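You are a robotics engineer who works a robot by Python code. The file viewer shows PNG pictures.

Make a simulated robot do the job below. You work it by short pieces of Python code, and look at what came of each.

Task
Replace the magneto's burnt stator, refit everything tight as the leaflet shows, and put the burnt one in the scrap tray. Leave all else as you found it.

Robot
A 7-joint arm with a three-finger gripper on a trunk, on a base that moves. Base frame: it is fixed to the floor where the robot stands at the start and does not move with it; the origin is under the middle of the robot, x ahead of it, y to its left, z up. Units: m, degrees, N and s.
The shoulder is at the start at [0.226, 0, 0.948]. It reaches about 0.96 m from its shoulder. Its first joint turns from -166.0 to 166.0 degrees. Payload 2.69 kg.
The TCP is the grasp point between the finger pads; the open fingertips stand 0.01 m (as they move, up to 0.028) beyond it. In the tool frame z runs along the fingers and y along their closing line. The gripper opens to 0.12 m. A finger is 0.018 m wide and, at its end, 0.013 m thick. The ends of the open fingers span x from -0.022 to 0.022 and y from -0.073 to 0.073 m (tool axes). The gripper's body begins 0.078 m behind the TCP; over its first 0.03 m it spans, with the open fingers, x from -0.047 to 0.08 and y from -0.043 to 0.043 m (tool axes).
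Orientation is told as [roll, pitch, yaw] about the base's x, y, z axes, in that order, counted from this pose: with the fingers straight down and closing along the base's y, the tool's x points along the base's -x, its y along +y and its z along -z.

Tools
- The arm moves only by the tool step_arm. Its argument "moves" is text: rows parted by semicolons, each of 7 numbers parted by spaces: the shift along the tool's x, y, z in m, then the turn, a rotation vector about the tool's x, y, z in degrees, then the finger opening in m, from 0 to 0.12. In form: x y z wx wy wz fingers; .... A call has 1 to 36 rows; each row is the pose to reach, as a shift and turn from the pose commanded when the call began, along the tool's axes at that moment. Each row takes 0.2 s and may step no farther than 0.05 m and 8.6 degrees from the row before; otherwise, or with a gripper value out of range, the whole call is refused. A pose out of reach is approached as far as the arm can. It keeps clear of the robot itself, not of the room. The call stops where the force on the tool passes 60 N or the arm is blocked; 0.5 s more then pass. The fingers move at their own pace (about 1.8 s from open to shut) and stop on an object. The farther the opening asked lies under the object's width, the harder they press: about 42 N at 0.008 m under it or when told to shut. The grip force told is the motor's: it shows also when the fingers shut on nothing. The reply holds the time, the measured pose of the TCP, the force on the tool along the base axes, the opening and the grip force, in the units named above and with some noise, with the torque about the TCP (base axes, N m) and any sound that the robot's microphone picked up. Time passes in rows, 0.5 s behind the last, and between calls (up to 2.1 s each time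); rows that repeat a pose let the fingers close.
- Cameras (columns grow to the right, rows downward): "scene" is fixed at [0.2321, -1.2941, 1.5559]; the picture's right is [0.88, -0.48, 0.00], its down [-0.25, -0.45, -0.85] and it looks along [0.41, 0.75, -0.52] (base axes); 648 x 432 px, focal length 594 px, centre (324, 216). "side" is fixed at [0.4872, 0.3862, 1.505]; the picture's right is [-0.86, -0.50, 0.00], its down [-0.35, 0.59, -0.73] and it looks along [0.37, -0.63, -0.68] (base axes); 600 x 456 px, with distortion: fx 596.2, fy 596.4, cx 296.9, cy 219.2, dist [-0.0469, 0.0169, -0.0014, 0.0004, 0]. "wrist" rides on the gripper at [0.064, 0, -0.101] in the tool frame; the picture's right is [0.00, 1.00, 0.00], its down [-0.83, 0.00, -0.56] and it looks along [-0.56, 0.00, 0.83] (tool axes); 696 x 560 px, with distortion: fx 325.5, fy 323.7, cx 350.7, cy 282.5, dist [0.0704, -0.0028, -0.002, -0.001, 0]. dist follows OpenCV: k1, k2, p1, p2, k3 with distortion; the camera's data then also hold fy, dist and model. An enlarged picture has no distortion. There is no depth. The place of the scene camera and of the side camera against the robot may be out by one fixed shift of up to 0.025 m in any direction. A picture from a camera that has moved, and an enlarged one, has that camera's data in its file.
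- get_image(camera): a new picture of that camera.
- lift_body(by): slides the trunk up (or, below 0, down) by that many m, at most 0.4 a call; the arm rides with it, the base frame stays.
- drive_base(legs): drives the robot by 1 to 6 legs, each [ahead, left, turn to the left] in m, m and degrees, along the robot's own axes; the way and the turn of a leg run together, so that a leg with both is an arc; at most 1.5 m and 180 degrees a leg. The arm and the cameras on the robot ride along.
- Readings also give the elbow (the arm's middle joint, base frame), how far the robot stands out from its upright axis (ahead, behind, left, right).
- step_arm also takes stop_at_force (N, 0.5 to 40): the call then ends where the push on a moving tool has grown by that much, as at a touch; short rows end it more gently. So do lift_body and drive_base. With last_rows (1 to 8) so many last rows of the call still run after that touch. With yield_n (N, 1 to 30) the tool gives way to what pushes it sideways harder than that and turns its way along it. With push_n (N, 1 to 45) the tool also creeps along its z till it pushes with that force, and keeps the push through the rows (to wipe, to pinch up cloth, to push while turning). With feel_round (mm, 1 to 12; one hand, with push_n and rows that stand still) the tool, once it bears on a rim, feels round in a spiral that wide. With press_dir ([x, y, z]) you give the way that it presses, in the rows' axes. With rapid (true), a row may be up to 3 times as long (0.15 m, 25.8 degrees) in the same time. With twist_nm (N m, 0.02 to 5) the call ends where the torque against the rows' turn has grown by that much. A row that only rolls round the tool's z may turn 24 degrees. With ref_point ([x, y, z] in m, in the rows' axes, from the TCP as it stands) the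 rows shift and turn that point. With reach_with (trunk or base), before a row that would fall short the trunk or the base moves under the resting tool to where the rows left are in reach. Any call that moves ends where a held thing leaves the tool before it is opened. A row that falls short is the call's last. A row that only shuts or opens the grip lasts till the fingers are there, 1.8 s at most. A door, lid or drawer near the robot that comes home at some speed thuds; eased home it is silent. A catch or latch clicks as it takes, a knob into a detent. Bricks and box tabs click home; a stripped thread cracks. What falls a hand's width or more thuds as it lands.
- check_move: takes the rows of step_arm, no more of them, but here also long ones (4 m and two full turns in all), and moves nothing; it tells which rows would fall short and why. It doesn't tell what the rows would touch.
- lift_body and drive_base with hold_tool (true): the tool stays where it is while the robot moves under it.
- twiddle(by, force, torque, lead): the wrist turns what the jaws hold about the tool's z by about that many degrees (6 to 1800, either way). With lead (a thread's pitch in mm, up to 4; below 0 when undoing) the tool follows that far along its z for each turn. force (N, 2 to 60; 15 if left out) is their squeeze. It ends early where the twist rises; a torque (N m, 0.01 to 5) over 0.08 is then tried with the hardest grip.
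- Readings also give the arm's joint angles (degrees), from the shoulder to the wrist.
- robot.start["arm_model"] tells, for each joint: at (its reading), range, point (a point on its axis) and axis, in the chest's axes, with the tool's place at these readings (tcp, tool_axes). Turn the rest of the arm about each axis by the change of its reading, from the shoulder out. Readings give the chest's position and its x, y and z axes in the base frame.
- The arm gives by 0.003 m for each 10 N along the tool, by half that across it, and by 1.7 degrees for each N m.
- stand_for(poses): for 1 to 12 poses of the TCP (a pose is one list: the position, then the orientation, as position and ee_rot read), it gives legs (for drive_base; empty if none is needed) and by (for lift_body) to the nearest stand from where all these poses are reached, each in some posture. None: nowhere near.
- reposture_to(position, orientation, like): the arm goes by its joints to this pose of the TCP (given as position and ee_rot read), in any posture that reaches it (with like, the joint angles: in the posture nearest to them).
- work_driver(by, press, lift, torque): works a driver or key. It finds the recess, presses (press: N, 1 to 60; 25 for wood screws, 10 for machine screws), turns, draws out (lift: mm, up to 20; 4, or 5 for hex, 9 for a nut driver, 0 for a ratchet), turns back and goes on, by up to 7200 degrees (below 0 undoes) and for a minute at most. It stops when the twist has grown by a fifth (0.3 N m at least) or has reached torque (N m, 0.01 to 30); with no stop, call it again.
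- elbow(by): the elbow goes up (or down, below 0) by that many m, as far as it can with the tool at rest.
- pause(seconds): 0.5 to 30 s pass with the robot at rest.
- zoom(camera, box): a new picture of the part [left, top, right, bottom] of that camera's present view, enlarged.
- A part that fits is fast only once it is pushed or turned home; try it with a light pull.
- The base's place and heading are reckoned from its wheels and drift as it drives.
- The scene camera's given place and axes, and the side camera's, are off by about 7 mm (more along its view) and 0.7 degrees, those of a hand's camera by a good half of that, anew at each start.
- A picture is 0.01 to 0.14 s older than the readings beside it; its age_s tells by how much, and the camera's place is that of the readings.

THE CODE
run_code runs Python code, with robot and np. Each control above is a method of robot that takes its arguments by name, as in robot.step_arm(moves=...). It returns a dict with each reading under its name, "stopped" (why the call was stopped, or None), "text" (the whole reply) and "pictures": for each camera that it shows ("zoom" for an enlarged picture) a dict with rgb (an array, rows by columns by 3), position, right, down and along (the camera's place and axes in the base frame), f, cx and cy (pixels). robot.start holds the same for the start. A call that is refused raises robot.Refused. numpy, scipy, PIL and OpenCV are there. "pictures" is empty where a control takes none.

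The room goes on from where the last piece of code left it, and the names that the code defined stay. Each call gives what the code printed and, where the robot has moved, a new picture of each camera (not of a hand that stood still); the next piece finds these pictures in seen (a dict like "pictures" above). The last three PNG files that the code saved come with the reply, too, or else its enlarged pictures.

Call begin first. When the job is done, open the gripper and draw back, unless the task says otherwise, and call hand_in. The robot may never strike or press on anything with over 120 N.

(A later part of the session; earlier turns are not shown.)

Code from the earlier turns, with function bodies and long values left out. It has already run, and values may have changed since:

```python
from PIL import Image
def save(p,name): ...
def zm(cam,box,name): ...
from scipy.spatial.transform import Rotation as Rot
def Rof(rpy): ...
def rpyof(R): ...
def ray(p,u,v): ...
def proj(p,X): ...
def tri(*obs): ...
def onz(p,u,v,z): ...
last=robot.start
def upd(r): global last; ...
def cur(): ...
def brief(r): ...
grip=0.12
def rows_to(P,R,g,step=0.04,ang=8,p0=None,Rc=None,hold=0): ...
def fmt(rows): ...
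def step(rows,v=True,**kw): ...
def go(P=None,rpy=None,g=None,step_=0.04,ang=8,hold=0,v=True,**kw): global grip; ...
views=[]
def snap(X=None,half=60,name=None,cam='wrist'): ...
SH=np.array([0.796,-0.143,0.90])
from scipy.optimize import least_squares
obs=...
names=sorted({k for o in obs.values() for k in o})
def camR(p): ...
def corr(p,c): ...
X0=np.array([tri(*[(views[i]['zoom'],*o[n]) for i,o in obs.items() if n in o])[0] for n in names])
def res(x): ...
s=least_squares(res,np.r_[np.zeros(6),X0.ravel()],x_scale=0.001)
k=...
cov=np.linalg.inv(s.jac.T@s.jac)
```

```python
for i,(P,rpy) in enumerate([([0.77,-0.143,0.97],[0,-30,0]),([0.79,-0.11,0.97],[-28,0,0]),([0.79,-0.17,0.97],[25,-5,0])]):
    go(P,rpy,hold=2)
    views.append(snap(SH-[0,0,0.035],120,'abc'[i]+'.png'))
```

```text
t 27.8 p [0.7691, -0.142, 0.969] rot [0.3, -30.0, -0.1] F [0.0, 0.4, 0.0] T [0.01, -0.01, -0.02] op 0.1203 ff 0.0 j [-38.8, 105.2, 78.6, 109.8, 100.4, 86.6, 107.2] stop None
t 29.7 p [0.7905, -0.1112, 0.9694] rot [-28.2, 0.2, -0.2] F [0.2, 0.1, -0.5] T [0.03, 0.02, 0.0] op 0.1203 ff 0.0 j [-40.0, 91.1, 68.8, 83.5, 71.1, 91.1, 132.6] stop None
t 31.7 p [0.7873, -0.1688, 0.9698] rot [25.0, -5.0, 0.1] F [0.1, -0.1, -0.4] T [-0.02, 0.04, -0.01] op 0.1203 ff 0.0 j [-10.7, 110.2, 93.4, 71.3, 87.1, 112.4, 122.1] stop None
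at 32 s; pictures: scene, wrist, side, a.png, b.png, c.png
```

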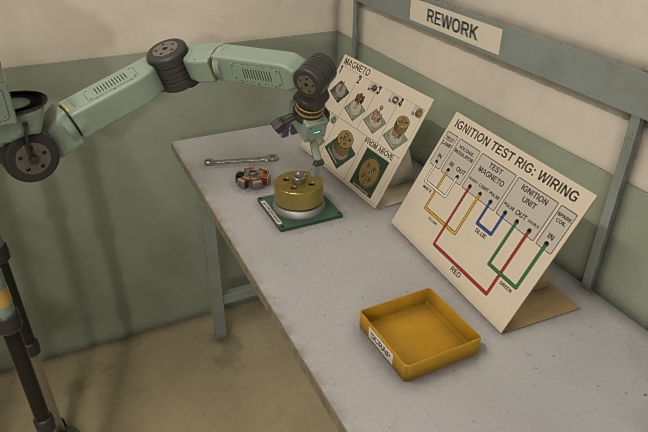

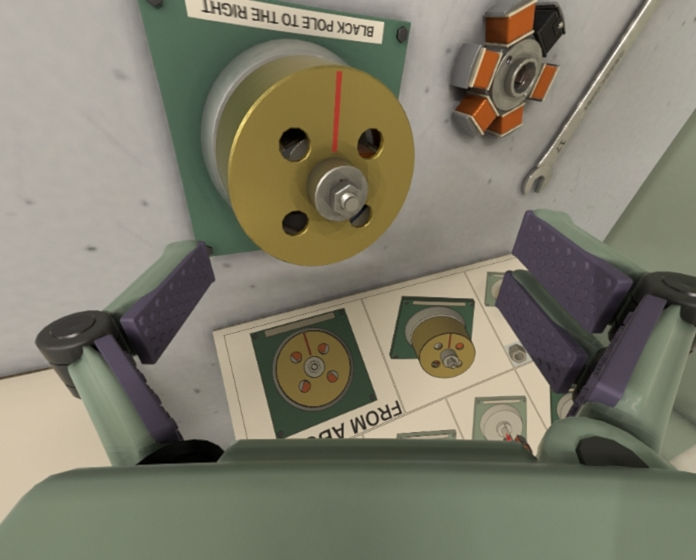

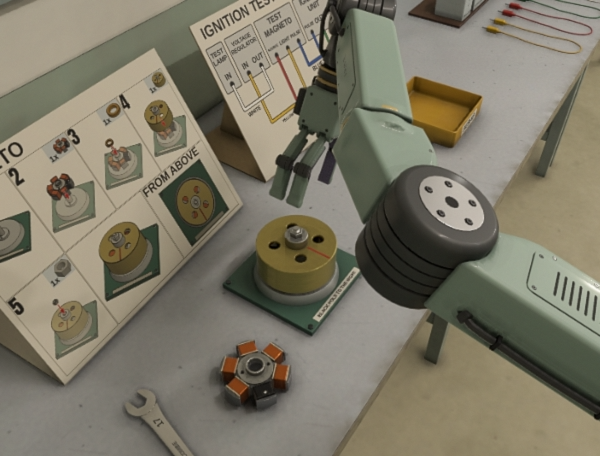

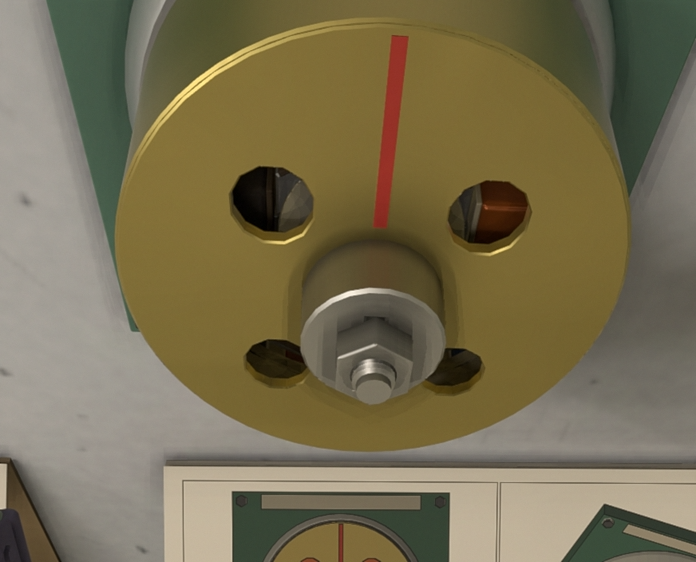

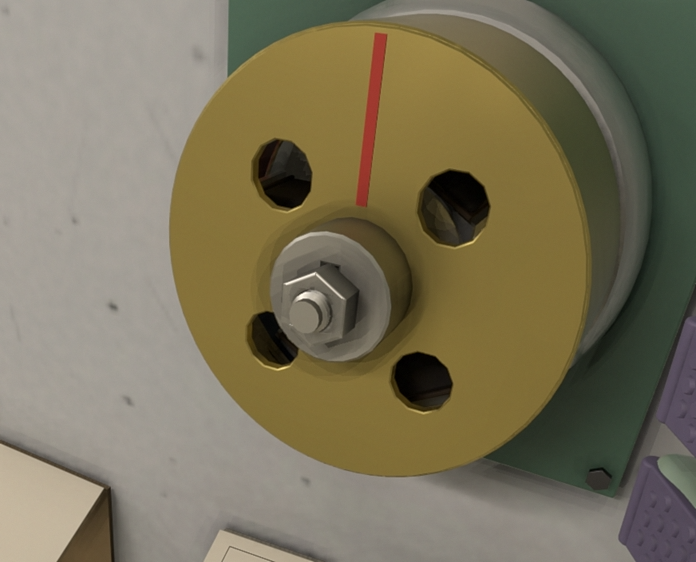

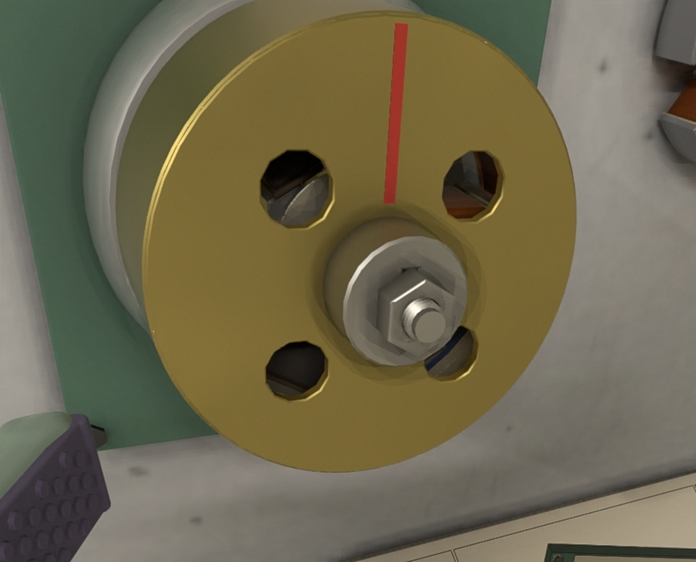

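```python
obs[6]=dict(s=(373,389),FR=(272,205),FL=(490,218),ri=(380,227),ro=(400,37))
obs[7]=dict(s=(305,316),FR=(282,175),FL=(454,208),BL=(422,382),ri=(362,206),ro=(381,34),bBL=(599,478))
obs[8]=dict(s=(428,326),FR=(297,189),FL=(473,186),BR=(297,371),ri=(390,203),ro=(401,24))
# nominal mount
Mp=np.mean([v['R'].T@(v['full']['position']-v['P']) for v in views],0)
MR=Rot.from_matrix([v['R'].T@camR(v['full']) for v in views]).mean().as_matrix()
print(Mp,MR)
def fitcal(mode,sp=0.0004,sr=0.001):
    def cam(i):
        v=views[i];q=dict(v['zoom'])
        if mode=='read':
            q['position']=v['P']+v['R']@Mp; q['right'],q['down'],q['along']=(v['R']@MR).T
        return q
    nv=len(obs)
    def res(x):
        c=x[:6];n_=x[6:6+6*nv].reshape(-1,6);X=x[6+6*nv:].reshape(-1,3);out=[]
        for i,o in obs.items():
            q=corr(cam(i),c+n_[i])
            for n,uv in o.items(): out+=list(proj(q,X[names.index(n)])[0]-uv)
        return np.array(out+list(c[:3]/0.004)+list(c[3:]/0.007)+list((n_/np.r_[[sp]*3,[sr]*3]).ravel()))
    s=least_squares(res,np.r_[np.zeros(6+6*nv),X0.ravel()],x_scale=0.001)
    print(mode,s.x[:3],np.degrees(s.x[3:6]),2*s.cost)
    print((s.x[6:6+6*nv].reshape(-1,6)*1000).round(2))
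    for n,X in zip(names,s.x[6+6*nv:].reshape(-1,3)): print(n,X)
    print(np.sqrt(np.diag(np.linalg.inv(s.jac.T@s.jac)))[:6])
    return s
s1=fitcal('cam');s2=fitcal('read')
```

```text
[ 0.0646  0.0001 -0.1009] [[ 0.0046 -0.831  -0.5562]
 [ 1.      0.0041  0.0022]
 [ 0.0005 -0.5562  0.831 ]]
cam [-0.0036 -0.0001 -0.0041] [ 0.1775  0.1311 -0.0492] 65.85729702561657
[[ 0.35 -0.17 -0.07  1.   -0.06  0.16]
 [-0.02  0.29  0.52 -0.19 -0.09 -0.38]
 [ 0.   -0.   -0.17 -0.22 -0.24 -0.19]
 [ 0.31  0.26 -0.1  -0.35  0.44  0.43]
 [-0.5  -0.28 -0.15  0.25 -0.36  0.13]
 [ 0.36  0.51 -0.09 -0.78  1.15 -0.25]
 [-0.23  0.    0.22 -0.09 -0.21 -0.19]
 [-0.02 -0.23 -0.17  0.1  -0.14  0.22]
 [-0.29 -0.38 -0.03  0.35 -0.45  0.06]]
BL [ 0.8159 -0.119   0.8758]
BR [ 0.8131 -0.1656  0.8758]
FL [ 0.7695 -0.1162  0.8759]
FR [ 0.7666 -0.1627  0.876 ]
bBL [ 0.8698 -0.0713  0.8108]
bBR [ 0.863  -0.2212  0.8065]
bFL [ 0.7214 -0.0617  0.8093]
bFR [ 0.7125 -0.2107  0.8103]
ri [ 0.7715 -0.1397  0.8768]
ro [ 0.734  -0.1375  0.8768]
s [ 0.7913 -0.141   0.9042]
[0.0004 0.0006 0.0012 0.0024 0.0026 0.0038]
read [-0.0038  0.0013 -0.0054] [ 0.1914 -0.0111  0.0811] 77.4070810464081
[[-0.37  0.59 -0.05 -0.31 -0.92  0.01]
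 [ 0.29  0.24  0.19 -0.12  0.44 -0.26]
 [ 0.31 -0.28 -0.05  0.24  0.32 -0.14]
 [-0.34 -0.19 -0.37  0.02 -0.26  0.18]
 [ 0.3  -0.6  -0.11  0.58  0.27  0.37]
 [-0.3  -0.13  0.13  0.54  0.06 -0.19]
 [-0.32 -0.52  0.04  0.55 -0.32 -0.25]
 [ 0.14 -0.28 -0.31  0.25  0.15  0.21]
 [ 0.25  1.17  0.48 -1.69  0.25  0.1 ]]
BL [ 0.8166 -0.1203  0.8775]
BR [ 0.8136 -0.1668  0.8776]
FL [ 0.7702 -0.1173  0.8775]
FR [ 0.7671 -0.1638  0.8777]
bBL [ 0.8706 -0.0727  0.8122]
bBR [ 0.8631 -0.2225  0.8087]
bFL [ 0.7221 -0.0625  0.8105]
bFR [ 0.7125 -0.212   0.8114]
ri [ 0.7721 -0.1408  0.8784]
ro [ 0.7346 -0.1384  0.8784]
s [ 0.7919 -0.1422  0.906 ]
[0.0004 0.0006 0.0012 0.0024 0.0026 0.0038]
at 32 s; pictures: none, as the robot has not moved
```

```python
A=np.vstack([np.hstack([v['R'],np.eye(3)]) for v in views]); b=np.concatenate([v['full']['position']-v['P'] for v in views])
x=np.linalg.lstsq(A,b,rcond=None)[0]; print(x); print(((b-A@x).reshape(-1,3)*1000).round(2))
Mp=np.linalg.lstsq(A[:,:3],b,rcond=None)[0]; print(Mp,((b-A[:,:3]@Mp).reshape(-1,3)*1000).round(2))
CAL=s1.x[:6].copy()
def C(p): return corr(p,CAL)
NV=s1.x[6:6+6*9].reshape(-1,6)
VZ=[corr(v['zoom'],CAL+NV[i]) for i,v in enumerate(views)]
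SH=np.array([0.7913,-0.141,0.9042])
from PIL import ImageDraw
def circ(c,r,z=None,n=48,ph=0):
    t=np.radians(ph)+np.linspace(0,2*np.pi,n+1); return np.stack([c[0]+r*np.cos(t),c[1]+r*np.sin(t),np.full(n+1,c[2] if z is None else z)],1)
def overlay(p,polys,name,scale=1,col=None):
    im=Image.fromarray(np.asarray(p['rgb']).astype(np.uint8)); 
    if scale!=1: im=im.resize((im.width*scale,im.height*scale),Image.BICUBIC)
    d=ImageDraw.Draw(im); cols=['red','cyan','lime','magenta','blue','yellow']
    for k,L in enumerate(polys):
        uv=(proj(p,np.array(L,float))+0.5)*scale-0.5
        if len(uv)==1: u,v=uv[0]; d.line([u-5,v,u+5,v],fill=cols[k%6]); d.line([u,v-5,u,v+5],fill=cols[k%6])
        else: d.line([tuple(a) for a in uv],fill=cols[k%6])
    im.save(name)
# hub top, nut corners
print('hub top', tri((VZ[6],373,342),(VZ[7],331,296),(VZ[8],405,301),(VZ[4],374,298),(VZ[3],342,307)))
print('nut front corner top', tri((VZ[6],374,343),(VZ[7],315,274),(VZ[8],425,280),(VZ[4],377,278)))
for uv in [(377,278),(336,298),(418,302)]: 
    q=onz(VZ[4],*uv,0.900)-SH; print(q,np.hypot(*q[:2]),np.degrees(np.arctan2(q[1],q[0])))
for uv in [(328,289),(374,290),(391,330),(363,367),(315,365),(296,326)]: 
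    q=onz(VZ[3],*uv,0.900)-SH; print(q,np.hypot(*q[:2]),np.degrees(np.arctan2(q[1],q[0])))
for i,n in zip([6,7,3],'abc'): overlay(VZ[i],[circ(SH,0.017,0.892),circ(SH,0.06,0.876),circ(SH,0.0098,0.900,6,-3.5),circ(SH,0.005,0.9035)],n+'.png')
```

```text
[ 0.0641 -0.0004 -0.1022 -0.0006  0.0009 -0.0014]
[[ 0.14 -0.79  0.58]
 [-0.23 -0.34  0.81]
 [ 0.11 -0.35 -0.61]
 [-0.71  0.74  0.22]
 [-0.2   1.43 -0.5 ]
 [-0.49 -1.32 -1.57]
 [-0.19 -0.03 -0.44]
 [-0.28  0.46  0.24]
 [ 1.84  0.2   1.27]]
[ 0.0646  0.0001 -0.1009] [[ 0.01 -0.33  0.48]
 [-0.31  1.04  0.72]
 [-0.89  1.09 -0.71]
 [-1.77  1.26  0.12]
 [-0.34  1.89 -0.59]
 [-0.82 -0.97 -1.67]
 [-1.04  0.42 -0.49]
 [-0.41  1.59  0.21]
 [ 1.62  0.16  0.88]]
hub top (array([ 0.7911, -0.1409,  0.8901]), [0.0002, 0.0002, 0.0001, 0.0003, 0.0003])
nut front corner top (array([ 0.7821, -0.1407,  0.9002]), [0.0005, 0.0003, 0.0003, 0.0001])
[-0.009   0.0003 -0.0042] 0.009049300606575104 178.01859007017183
[-0.0048 -0.0079 -0.0042] 0.009214698116036759 -121.2095394058213
[-0.0039  0.0087 -0.0042] 0.009562197510391262 114.33033738171603
[-0.0028  0.0085 -0.0042] 0.008948824075820884 107.96817731866317
[ 0.0065  0.0084 -0.0042] 0.010559239278214495 52.34377504914995
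[ 0.0103 -0.0004 -0.0042] 0.010261151105732901 -2.434490101510852
[ 0.0047 -0.0092 -0.0042] 0.010294413886932653 -63.134302399986005
[-0.0056 -0.0088 -0.0042] 0.010400681313119074 -122.61610603642445
[-0.0094  0.0003 -0.0042] 0.00940282076932266 177.87486667441084
at 32 s; pictures: a.png, b.png, c.png
```

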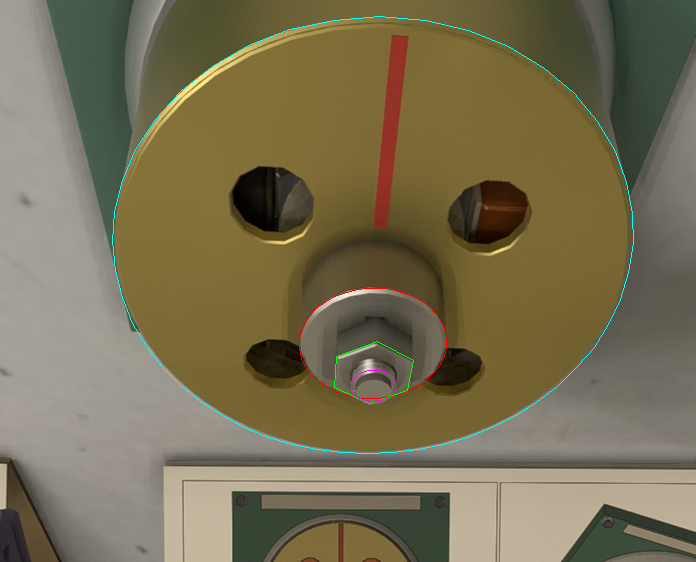

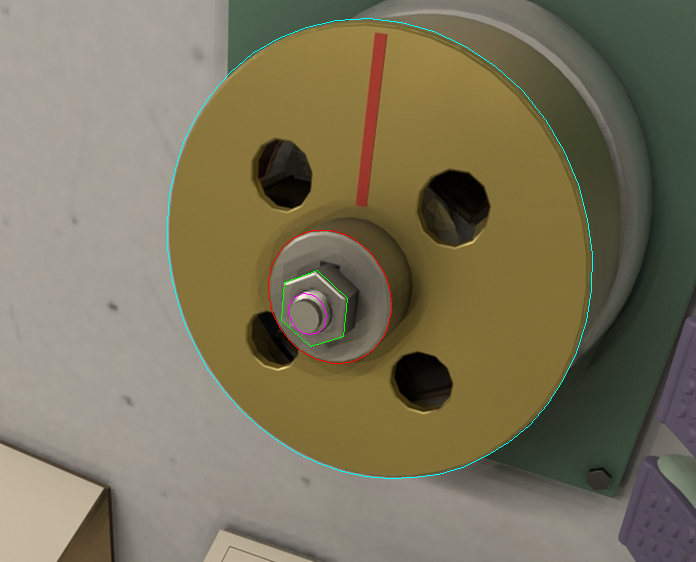

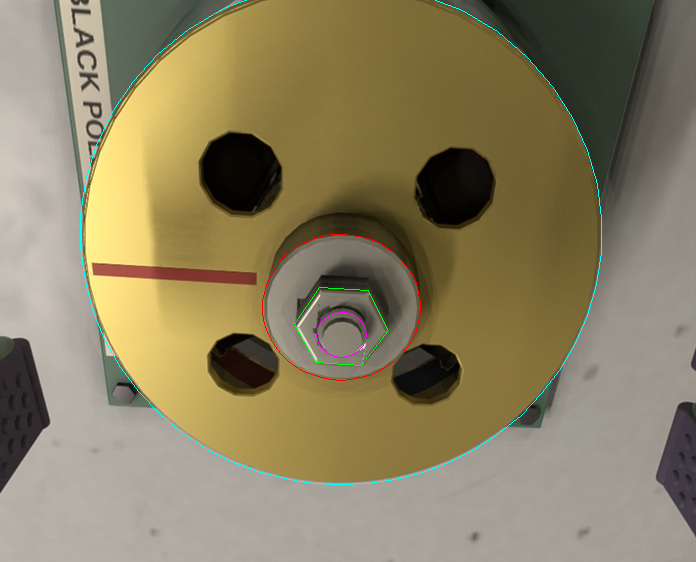

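```python
go([0.74,-0.141,0.98],[0,0,0])
go(g=0.017,hold=3)
a=snap(name='a.png')
snap(last['position'],40,'b.png',cam='scene'); snap(last['position'],50,'c.png',cam='side');
```

```text
t 33.0 p [0.7421, -0.1431, 0.98] rot [-0.1, 0.0, 0.1] F [0.3, -0.2, -0.2] T [0.0, 0.01, 0.0] op 0.1203 ff 0.1 j [-30.6, 104.9, 77.4, 88.0, 75.1, 102.6, 119.2] stop None
t 35.1 p [0.7418, -0.1427, 0.9801] rot [-0.1, 0.1, 0.1] F [0.4, 0.6, -0.5] T [-0.01, 0.01, -0.01] op 0.0167 ff 0.1 j [-30.6, 104.9, 77.4, 88.0, 75.1, 102.7, 119.2] stop None
at 35 s; pictures: scene, wrist, side, a.png, b.png, c.png
```

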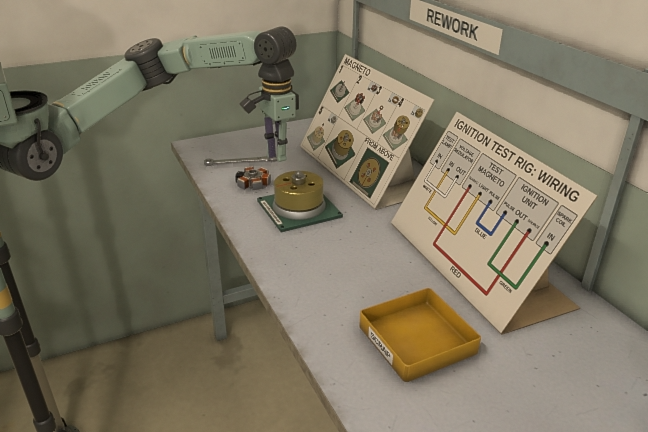

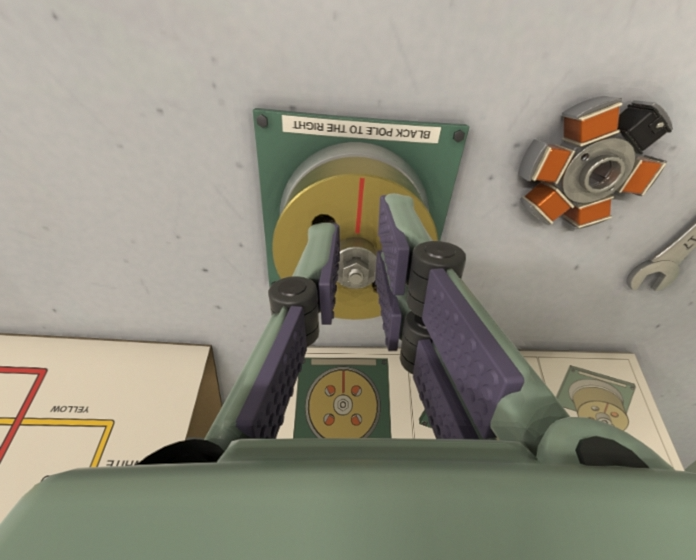

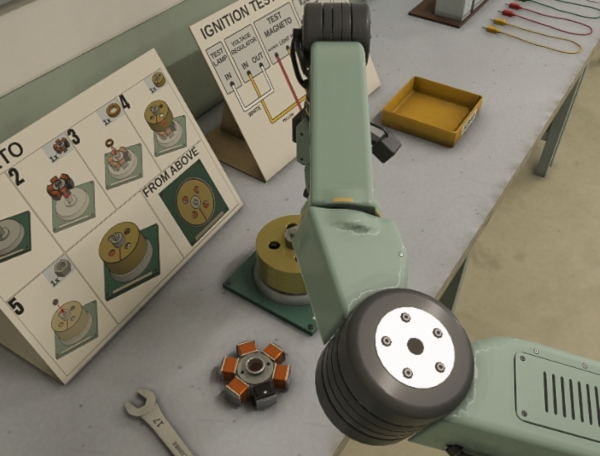

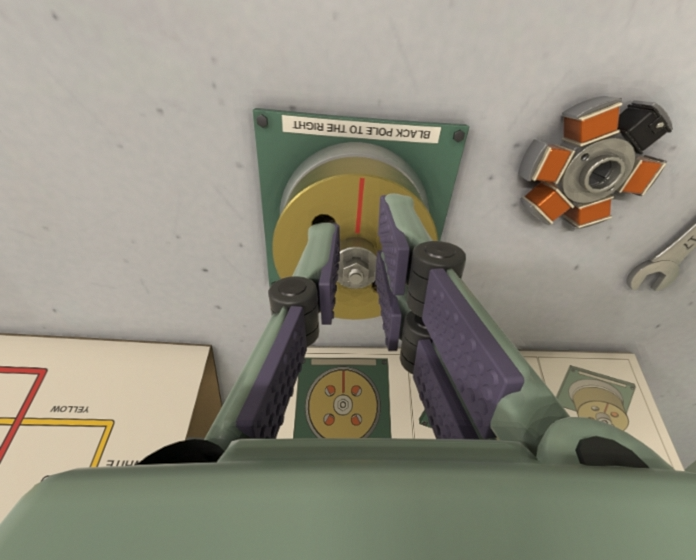

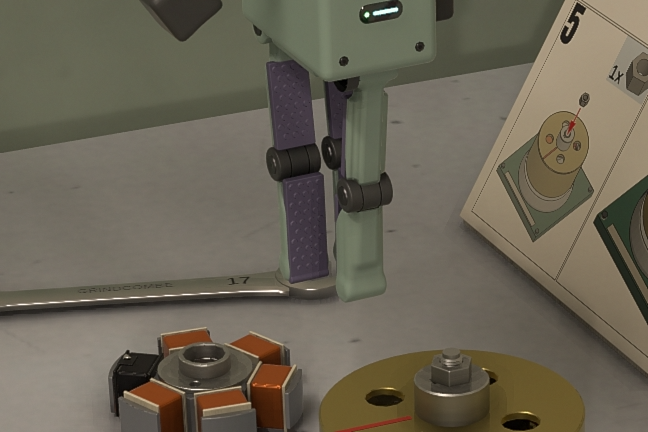

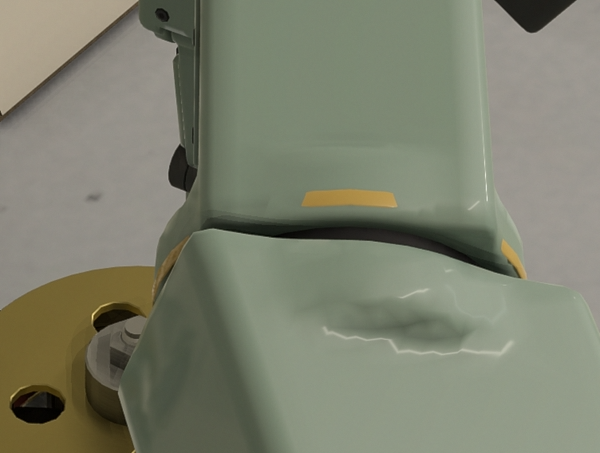

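```python
Mp=np.array([0.0644,-0.0001,-0.101])
def campose():
    p=robot.get_image(camera='wrist')['pictures']['wrist']
    R=camR(p)@MR.T
    return np.array(p['position'])-R@Mp,R
def sync():
    global cP,cR
    P,R=campose(); P2,R2=cur()
    cP=0.6*P+0.4*P2; cR=Rot.from_matrix([R,R2]).mean().as_matrix()
def step(rows,v=True,**kw):
    global cP,cR
    r=upd(robot.step_arm(moves=fmt(rows),**kw))
    e=np.array(rows[-1],float)
    if r['stopped'] or any(k in kw for k in('push_n','yield_n','ref_point','feel_round')): sync()
    else:
        cP=cP+cR@e[:3]; cR=cR@Rot.from_rotvec(e[3:6],degrees=True).as_matrix()
    if v: brief(r)
    extra=[l for l in r['text'].split('\n') if l.split(':')[0] not in ('time','position','ee_rot','force','torque','opening','finger_force','joint angles','elbow','trunk travel left (down, up)','robot x, y, heading','stands out','chest position','chest axes')]
    if extra and (v or any('sound' in l or 'heard' in l for l in extra)): print('   ',extra)
    return r
def go(P=None,rpy=None,g=None,step_=0.04,ang=8,hold=0,v=True,R=None,**kw):
    global grip
    if g is not None: grip=g
    P=cP.copy() if P is None else np.array(P,float)
    if R is None: R=cR.copy() if rpy is None else Rof(rpy)
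    rows=rows_to(P,R,grip,step_,ang,cP,cR,hold=hold)
    while len(rows)>36:
        r=step(rows[:30],v=False,**kw)
        if r['stopped']: brief(r); return r
        rows=rows_to(P,R,grip,step_,ang,cP,cR,hold=hold)
    return step(rows,v=v,**kw)
def err():
    P,R=campose(); P2,R2=cur()
    print('cam-cmd mm',((P-cP)*1000).round(1),'read-cmd',((P2-cP)*1000).round(1),'cam rpy',rpyof(R).round(2),'cmd rpy',rpyof(cR).round(2))
sync()
go([SH[0],SH[1],0.95],[0,0,-3.5],g=0.025,hold=2); err()
go([SH[0],SH[1],0.935],hold=2); err()
a=snap(SH,70,'a.png'); overlay(C(a['zoom']),[circ(SH,0.017,0.891),circ(SH,0.0098,0.900,6,-3.5)],'a.png')
snap(SH,25,'b.png',cam='scene');
```

```text
t 36.1 p [0.792, -0.1399, 0.9494] rot [0.1, -0.2, -3.7] F [0.1, -0.9, -0.7] T [0.02, 0.0, 0.01] op 0.0248 ff 0.1 j [-26.4, 102.4, 81.2, 78.5, 79.6, 100.9, 129.7] stop None
    ['mean force: [0.96, 0.49, -0.3]', "joints allow a turn about the tool's z of: [40.0, -310.0]"]
cam-cmd mm [-0.6  1.3 -0.1] read-cmd [ 0.7  1.1 -0.6] cam rpy [ 0.11 -0.27 -3.74] cmd rpy [ 0.   0.  -3.5]
t 36.7 p [0.7913, -0.1399, 0.9363] rot [0.1, -0.3, -3.6] F [0.4, 0.1, 0.0] T [0.03, 0.01, -0.02] op 0.0252 ff 0.2 j [-26.8, 101.3, 81.9, 79.6, 80.4, 99.7, 129.2] stop None
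    ['mean force: [-0.09, -0.56, 0.02]', "joints allow a turn about the tool's z of: [40.0, -310.0]"]
cam-cmd mm [-0.6  0.8 -0.4] read-cmd [0.  1.1 1.3] cam rpy [ 0.12 -0.17 -3.63] cmd rpy [ 0.   0.  -3.5]
at 37 s; pictures: scene, wrist, side, a.png, b.png
```

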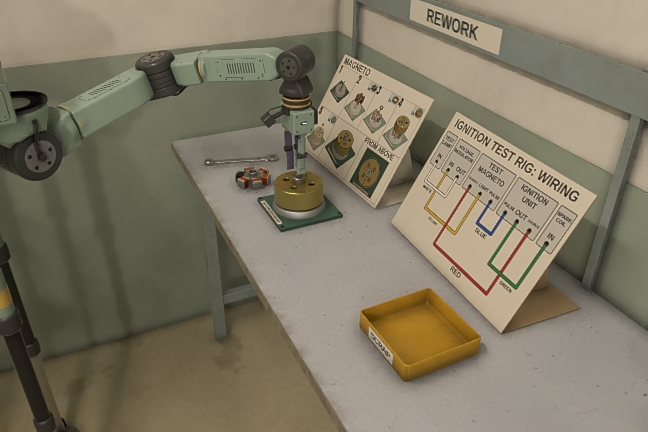

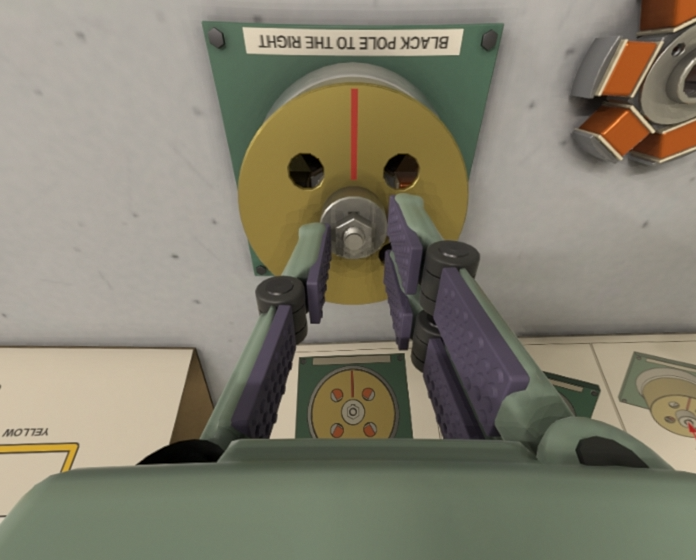

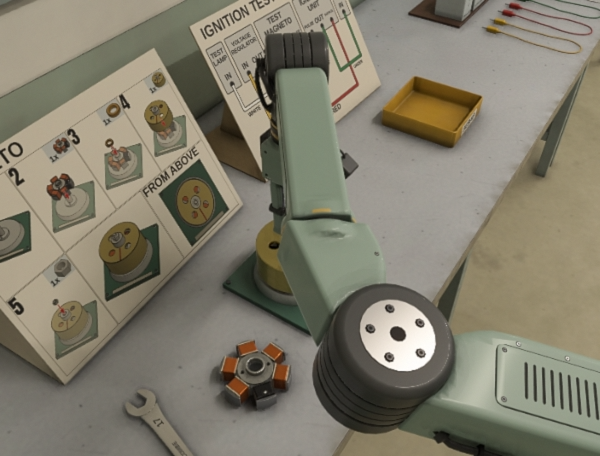

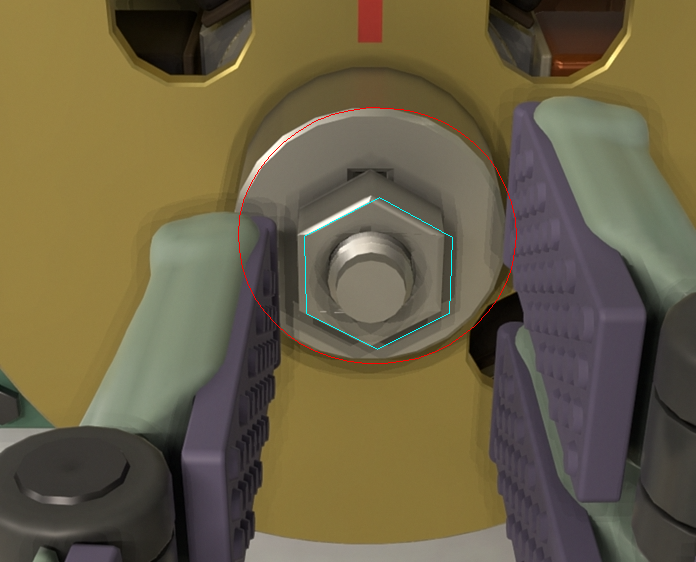

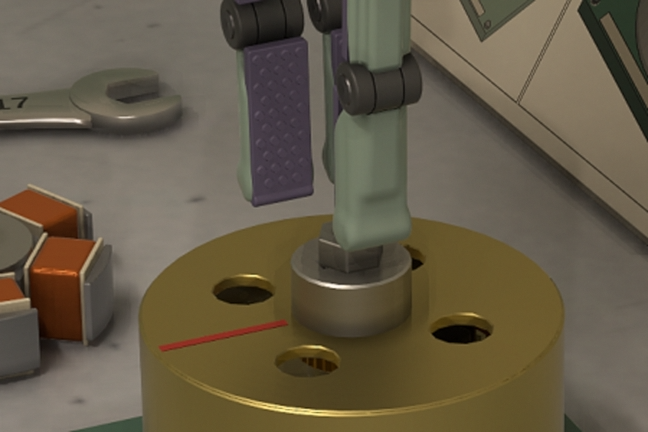

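```python
def T(p):
    q=dict(p); q['position']=Mp.copy(); q['right'],q['down'],q['along']=MR.T
    return corr(q,CAL)
def onplane(p,u,v,ax,val):
    o,d=ray(p,u,v); return o+d*(val-o[ax])/d[ax]
t=T(a['zoom']); print(t['position'])
print('left tip',onplane(t,276,219,0,0.009),'right front',onplane(t,514,103,0,0.022),'right far',onplane(t,521,323,0,-0.004))
print('shaft',onplane(t,370,288,2,cP[2]-0.9042))
r=go([SH[0],SH[1]-0.001,0.910],step_=0.002,stop_at_force=4); err()
a=snap(SH,70,'a.png');t=T(a['zoom'])
snap(SH,25,'b.png',cam='scene');
```

```text
[ 0.0667 -0.0038 -0.1043]
left tip [ 0.009  -0.0122  0.0288] right front [0.022  0.0128 0.029 ] right far [-0.004   0.0156  0.0296]
shaft [-0.0003 -0.0018  0.0308]
t 39.2 p [0.7923, -0.1412, 0.922] rot [0.0, -0.3, -3.6] F [1.2, 0.0, 1.1] T [0.0, 0.03, 0.02] op 0.0246 ff 0.0 j [-26.9, 100.4, 82.7, 80.4, 81.2, 98.7, 128.9] stop stopped in row 10: the force on the tool changed by as much as was asked; the commanded pose now lies on the row's line, as far along as the tool got
    ["joints allow a turn about the tool's z of: [40.0, -310.0]", "stopped in row 10: the force on the tool changed by as much as was asked; the commanded pose now lies on the row's line, as far along as the tool got"]
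cam-cmd mm [-0.5  0.2  0.1] read-cmd [ 0.8 -0.4 -0.2] cam rpy [-0.   -0.27 -3.6 ] cmd rpy [-0.   -0.29 -3.6 ]
at 39 s; pictures: scene, wrist, side, a.png, b.png
```

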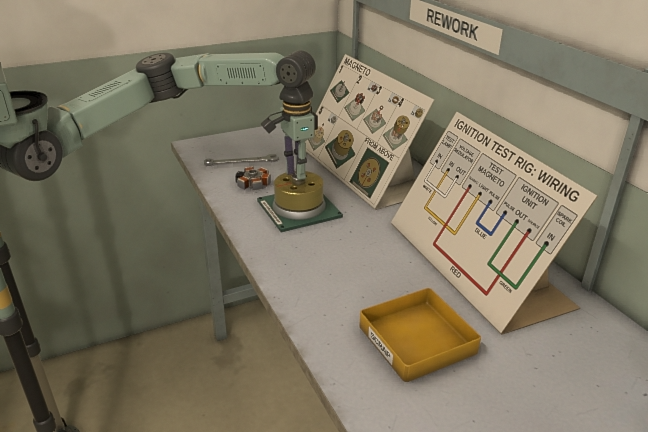

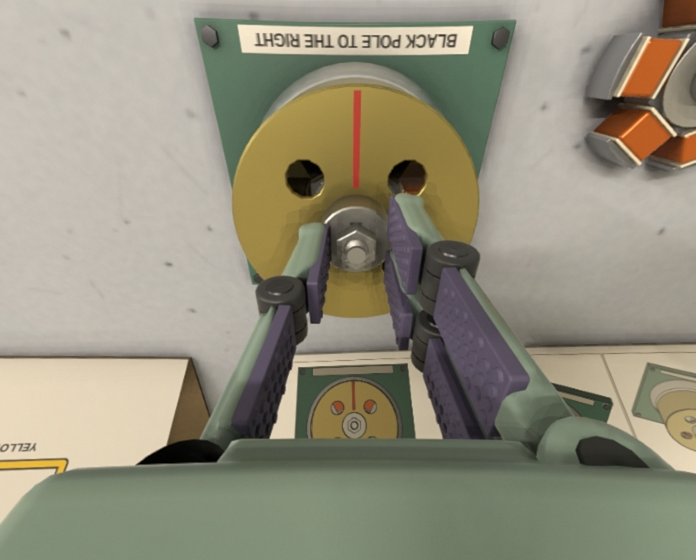

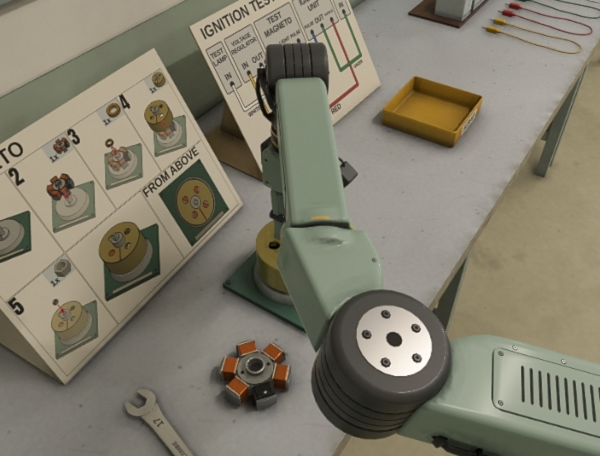

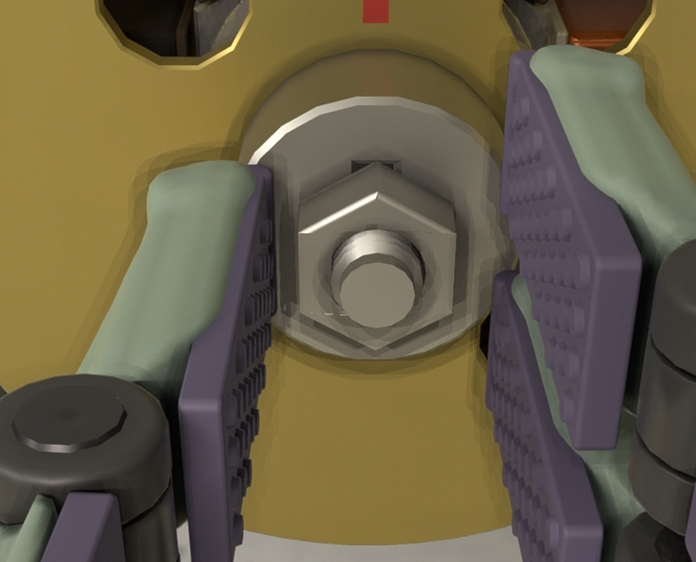

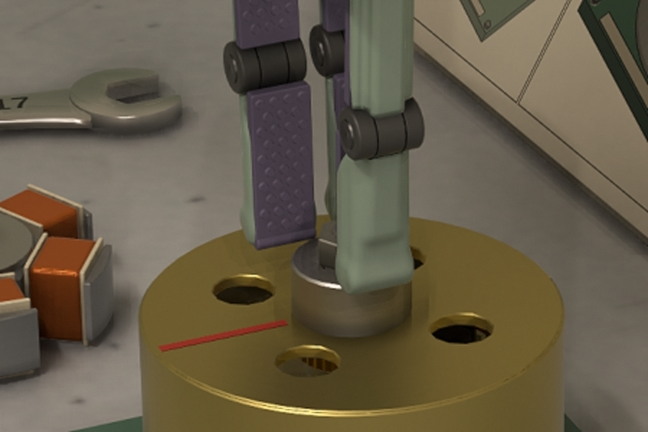

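```python
import re
def mf(r):
    return np.array(r.get('mean force',r['force']),float)
print('shaft',onplane(t,377,290,2,cP[2]-0.9042))
for k in range(5):
    r=go(cP-[0,0,0.0005],hold=3,v=False); print(cP,r['position'],mf(r),r['torque'])
    if mf(r)[2]>4: break
err()
```

```text
shaft [-0.0002 -0.0008  0.018 ]
[ 0.7915 -0.1408  0.9217] [0.7923, -0.1411, 0.922] [0.37 0.03 2.18] [-0.04, 0.01, -0.01]
[ 0.7915 -0.1408  0.9212] [0.7923, -0.1411, 0.922] [ 0.31 -0.08  2.71] [-0.05, 0.02, -0.04]
[ 0.7915 -0.1408  0.9207] [0.7923, -0.1411, 0.922] [0.4  0.2  2.66] [-0.01, -0.02, 0.01]
[ 0.7915 -0.1408  0.9202] [0.7923, -0.1411, 0.922] [0.91 0.35 4.47] [-0.04, 0.02, 0.0]
cam-cmd mm [-0.7  0.3  2.1] read-cmd [ 0.8 -0.3  1.8] cam rpy [-0.09 -0.32 -3.58] cmd rpy [-0.   -0.29 -3.6 ]
at 43 s; pictures: scene, wrist, side
```

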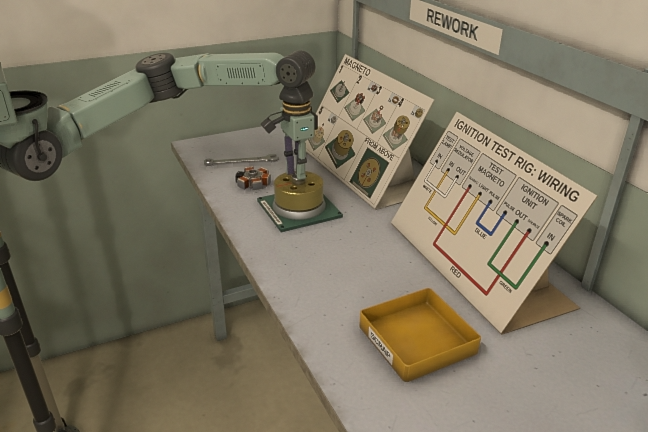

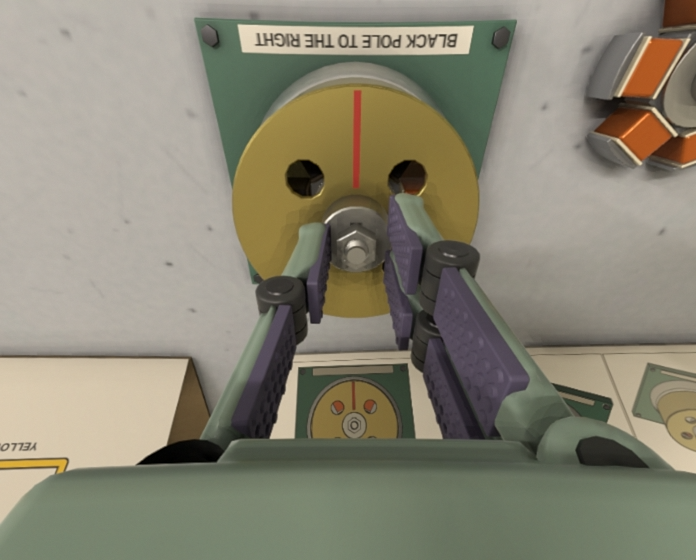

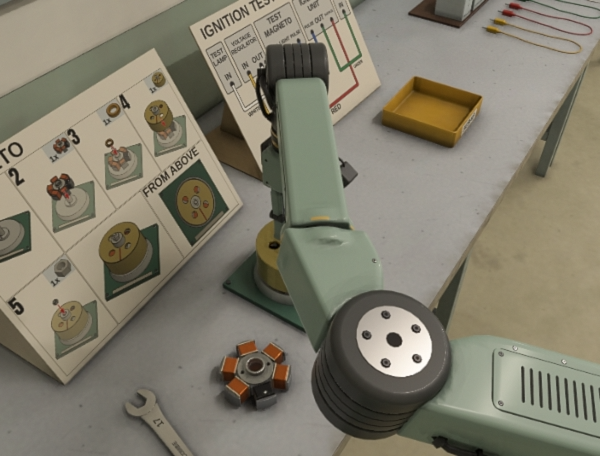

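```python
go([cP[0],cP[1]-0.0005,0.9232],hold=1,v=False)
go(g=0.008,hold=3)
a=snap(SH,70,'a.png')
rows=[[0,0,0,0,0,-1.5*k,grip] for k in range(1,11)]
r=step(rows,twist_nm=0.8)
a=snap(SH,70,'b.png');err()
```

```text
t 44.9 p [0.7908, -0.1416, 0.9232] rot [0.0, -0.4, -3.5] F [0.5, -2.9, -1.0] T [-0.01, -0.01, 0.05] op 0.017 ff 34.6 j [-26.9, 100.4, 82.6, 80.4, 81.1, 98.6, 128.8] stop None
    ['mean force: [0.17, -1.68, -0.04]', "joints allow a turn about the tool's z of: [40.0, -310.0]"]
t 47.2 p [0.7912, -0.1432, 0.9222] rot [0.0, -0.4, 10.9] F [1.4, -4.9, 1.3] T [-0.11, -0.02, -0.21] op 0.017 ff 34.3 j [-26.9, 100.9, 83.3, 80.3, 80.5, 98.1, 114.3] stop None
    ["joints allow a turn about the tool's z of: [50.0, -290.0]"]
cam-cmd mm [ 0.3 -0.8 -1.4] read-cmd [-0.3 -1.9 -1. ] cam rpy [-0.06 -0.41 10.9 ] cmd rpy [-0.08 -0.28 11.4 ]
at 47 s; pictures: scene, wrist, side, a.png, b.png
```

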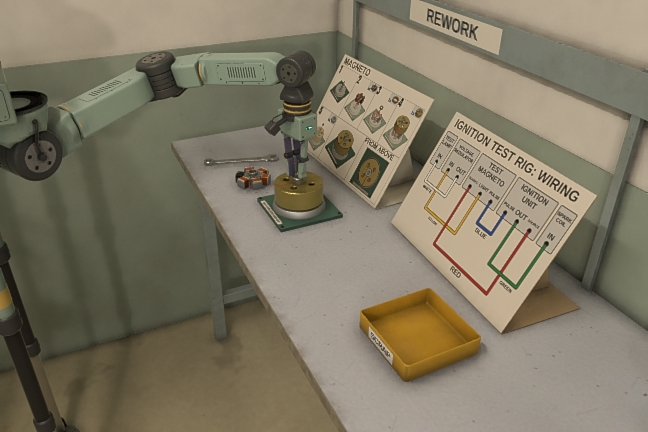

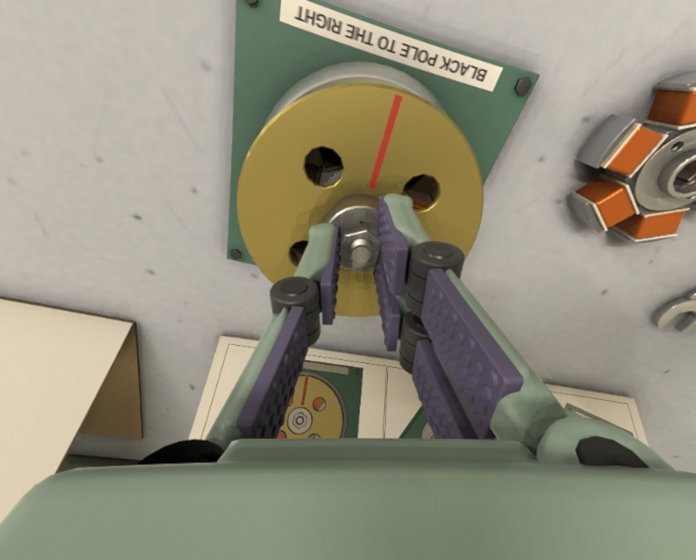

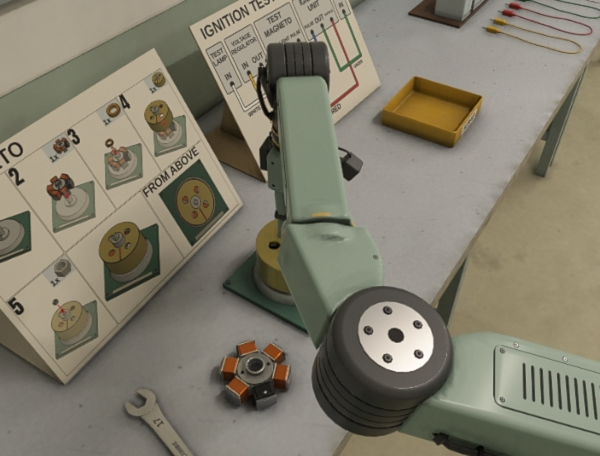

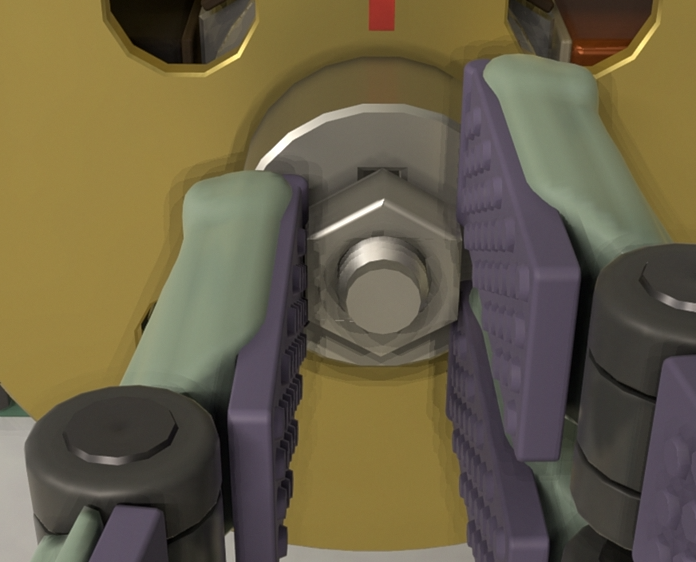

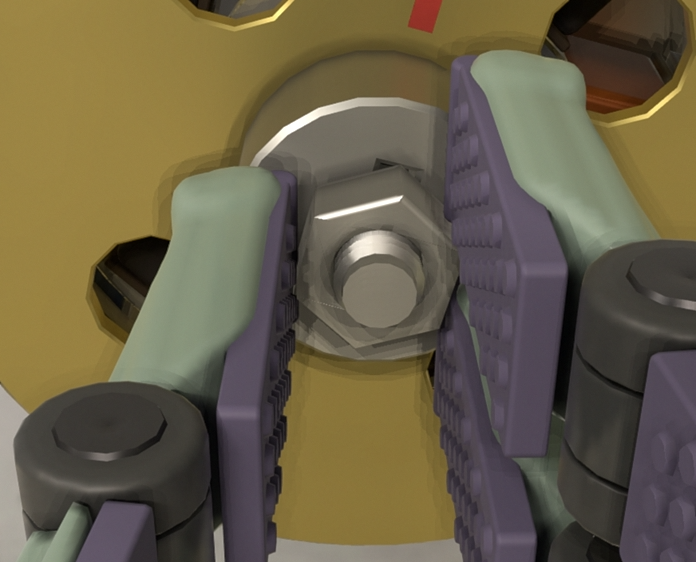

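```python
go(g=0.03,hold=1,v=False)
go([SH[0],SH[1],0.98],[0,0,0],v=False)
go([0.72,0.17,0.98],[0,0,0],g=0.12,hold=2)
W=[]
W.append(snap([0.685,0.207,0.803],55,'a.png'))
W.append(snap([0.855,0.141,0.803],55,'b.png'))
```

```text
t 51.7 p [0.7192, 0.1675, 0.9798] rot [0.0, 0.2, 0.0] F [0.1, 0.4, -0.2] T [0.02, 0.01, 0.02] op 0.1199 ff 0.1 j [-66.1, 103.0, 75.0, 91.2, 76.2, 104.5, 151.4] stop None
    ['mean force: [-0.18, 0.62, 0.02]', "joints allow a turn about the tool's z of: [20.0, -330.0]"]
at 52 s; pictures: scene, wrist, side, a.png, b.png
```

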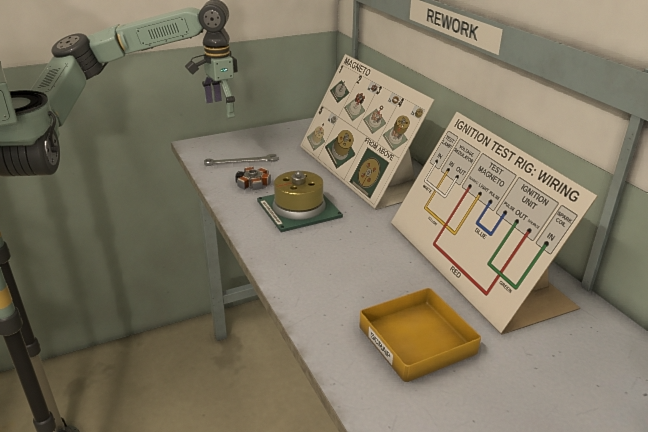

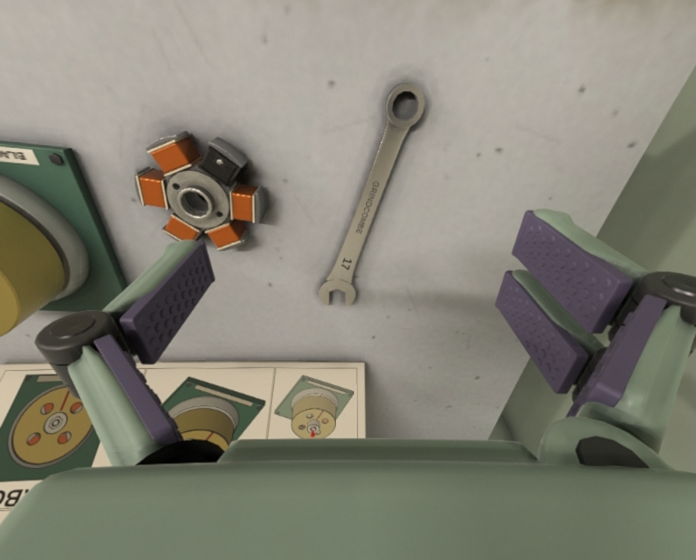

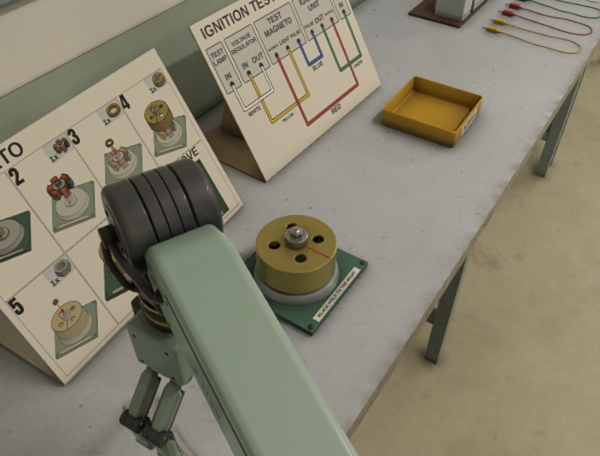

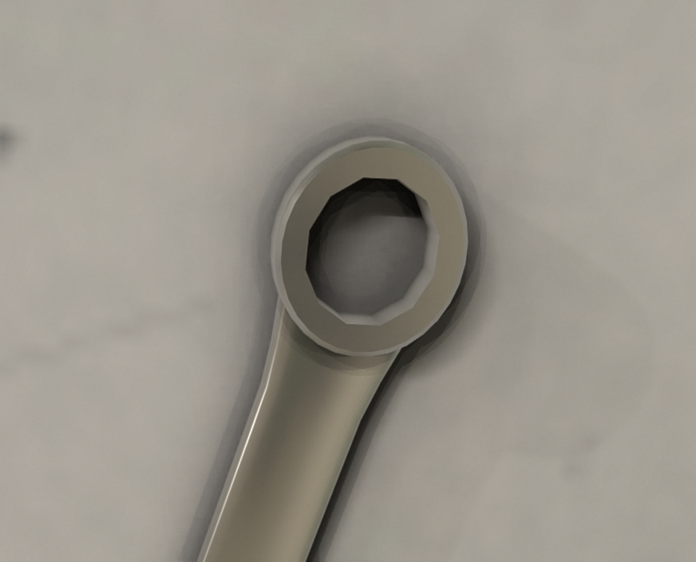

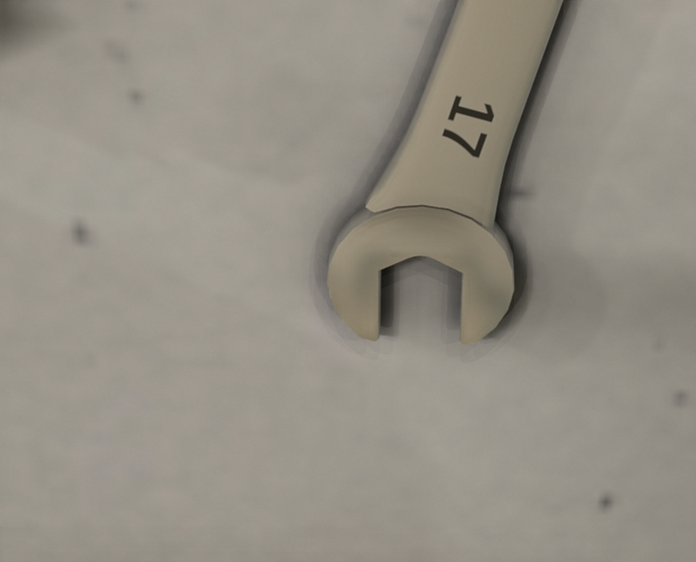

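```python
go([0.80,0.165,0.88],[0,0,0],hold=2)
W.append(snap([0.855,0.141,0.803],50,'a.png'))
go([0.72,0.19,0.88],[0,0,0],hold=2)
W.append(snap([0.685,0.207,0.803],60,'b.png'))
W.append(snap([0.855,0.141,0.803],45,'c.png'))
print(robot.check_move(moves=fmt(rows_to([0.734,0.188,0.83],Rof([0,0,-22]),0.04,0.04,8,cP,cR)))['text'])
```

```text
t 53.0 p [0.798, 0.1655, 0.8811] rot [0.1, 0.3, 0.0] F [-1.6, 1.3, 1.3] T [-0.02, -0.01, 0.0] op 0.1199 ff 0.2 j [-55.5, 96.2, 84.4, 78.3, 85.0, 97.0, 156.6] stop None
    ['mean force: [0.57, 0.28, -0.49]', "joints allow a turn about the tool's z of: [10.0, -340.0]"]
t 54.0 p [0.7185, 0.1897, 0.8824] rot [0.1, 0.1, 0.1] F [-0.1, 0.5, 0.6] T [0.02, 0.0, 0.0] op 0.1199 ff 0.1 j [-69.3, 95.9, 82.5, 95.9, 83.5, 96.9, 152.6] stop None
    ['mean force: [-0.47, 0.05, 0.15]', "joints allow a turn about the tool's z of: [20.0, -330.0]"]
would fall short: row 3 (row 3: joint 7 at its end (1 is at the shoulder); short by 0.006 m and 3.0 degrees; another posture of the arm reaches the last pose; with reach_with the robot looks for a place from which the rows are in reach)
at 54 s; pictures: scene, wrist, side, a.png, b.png, c.png
```

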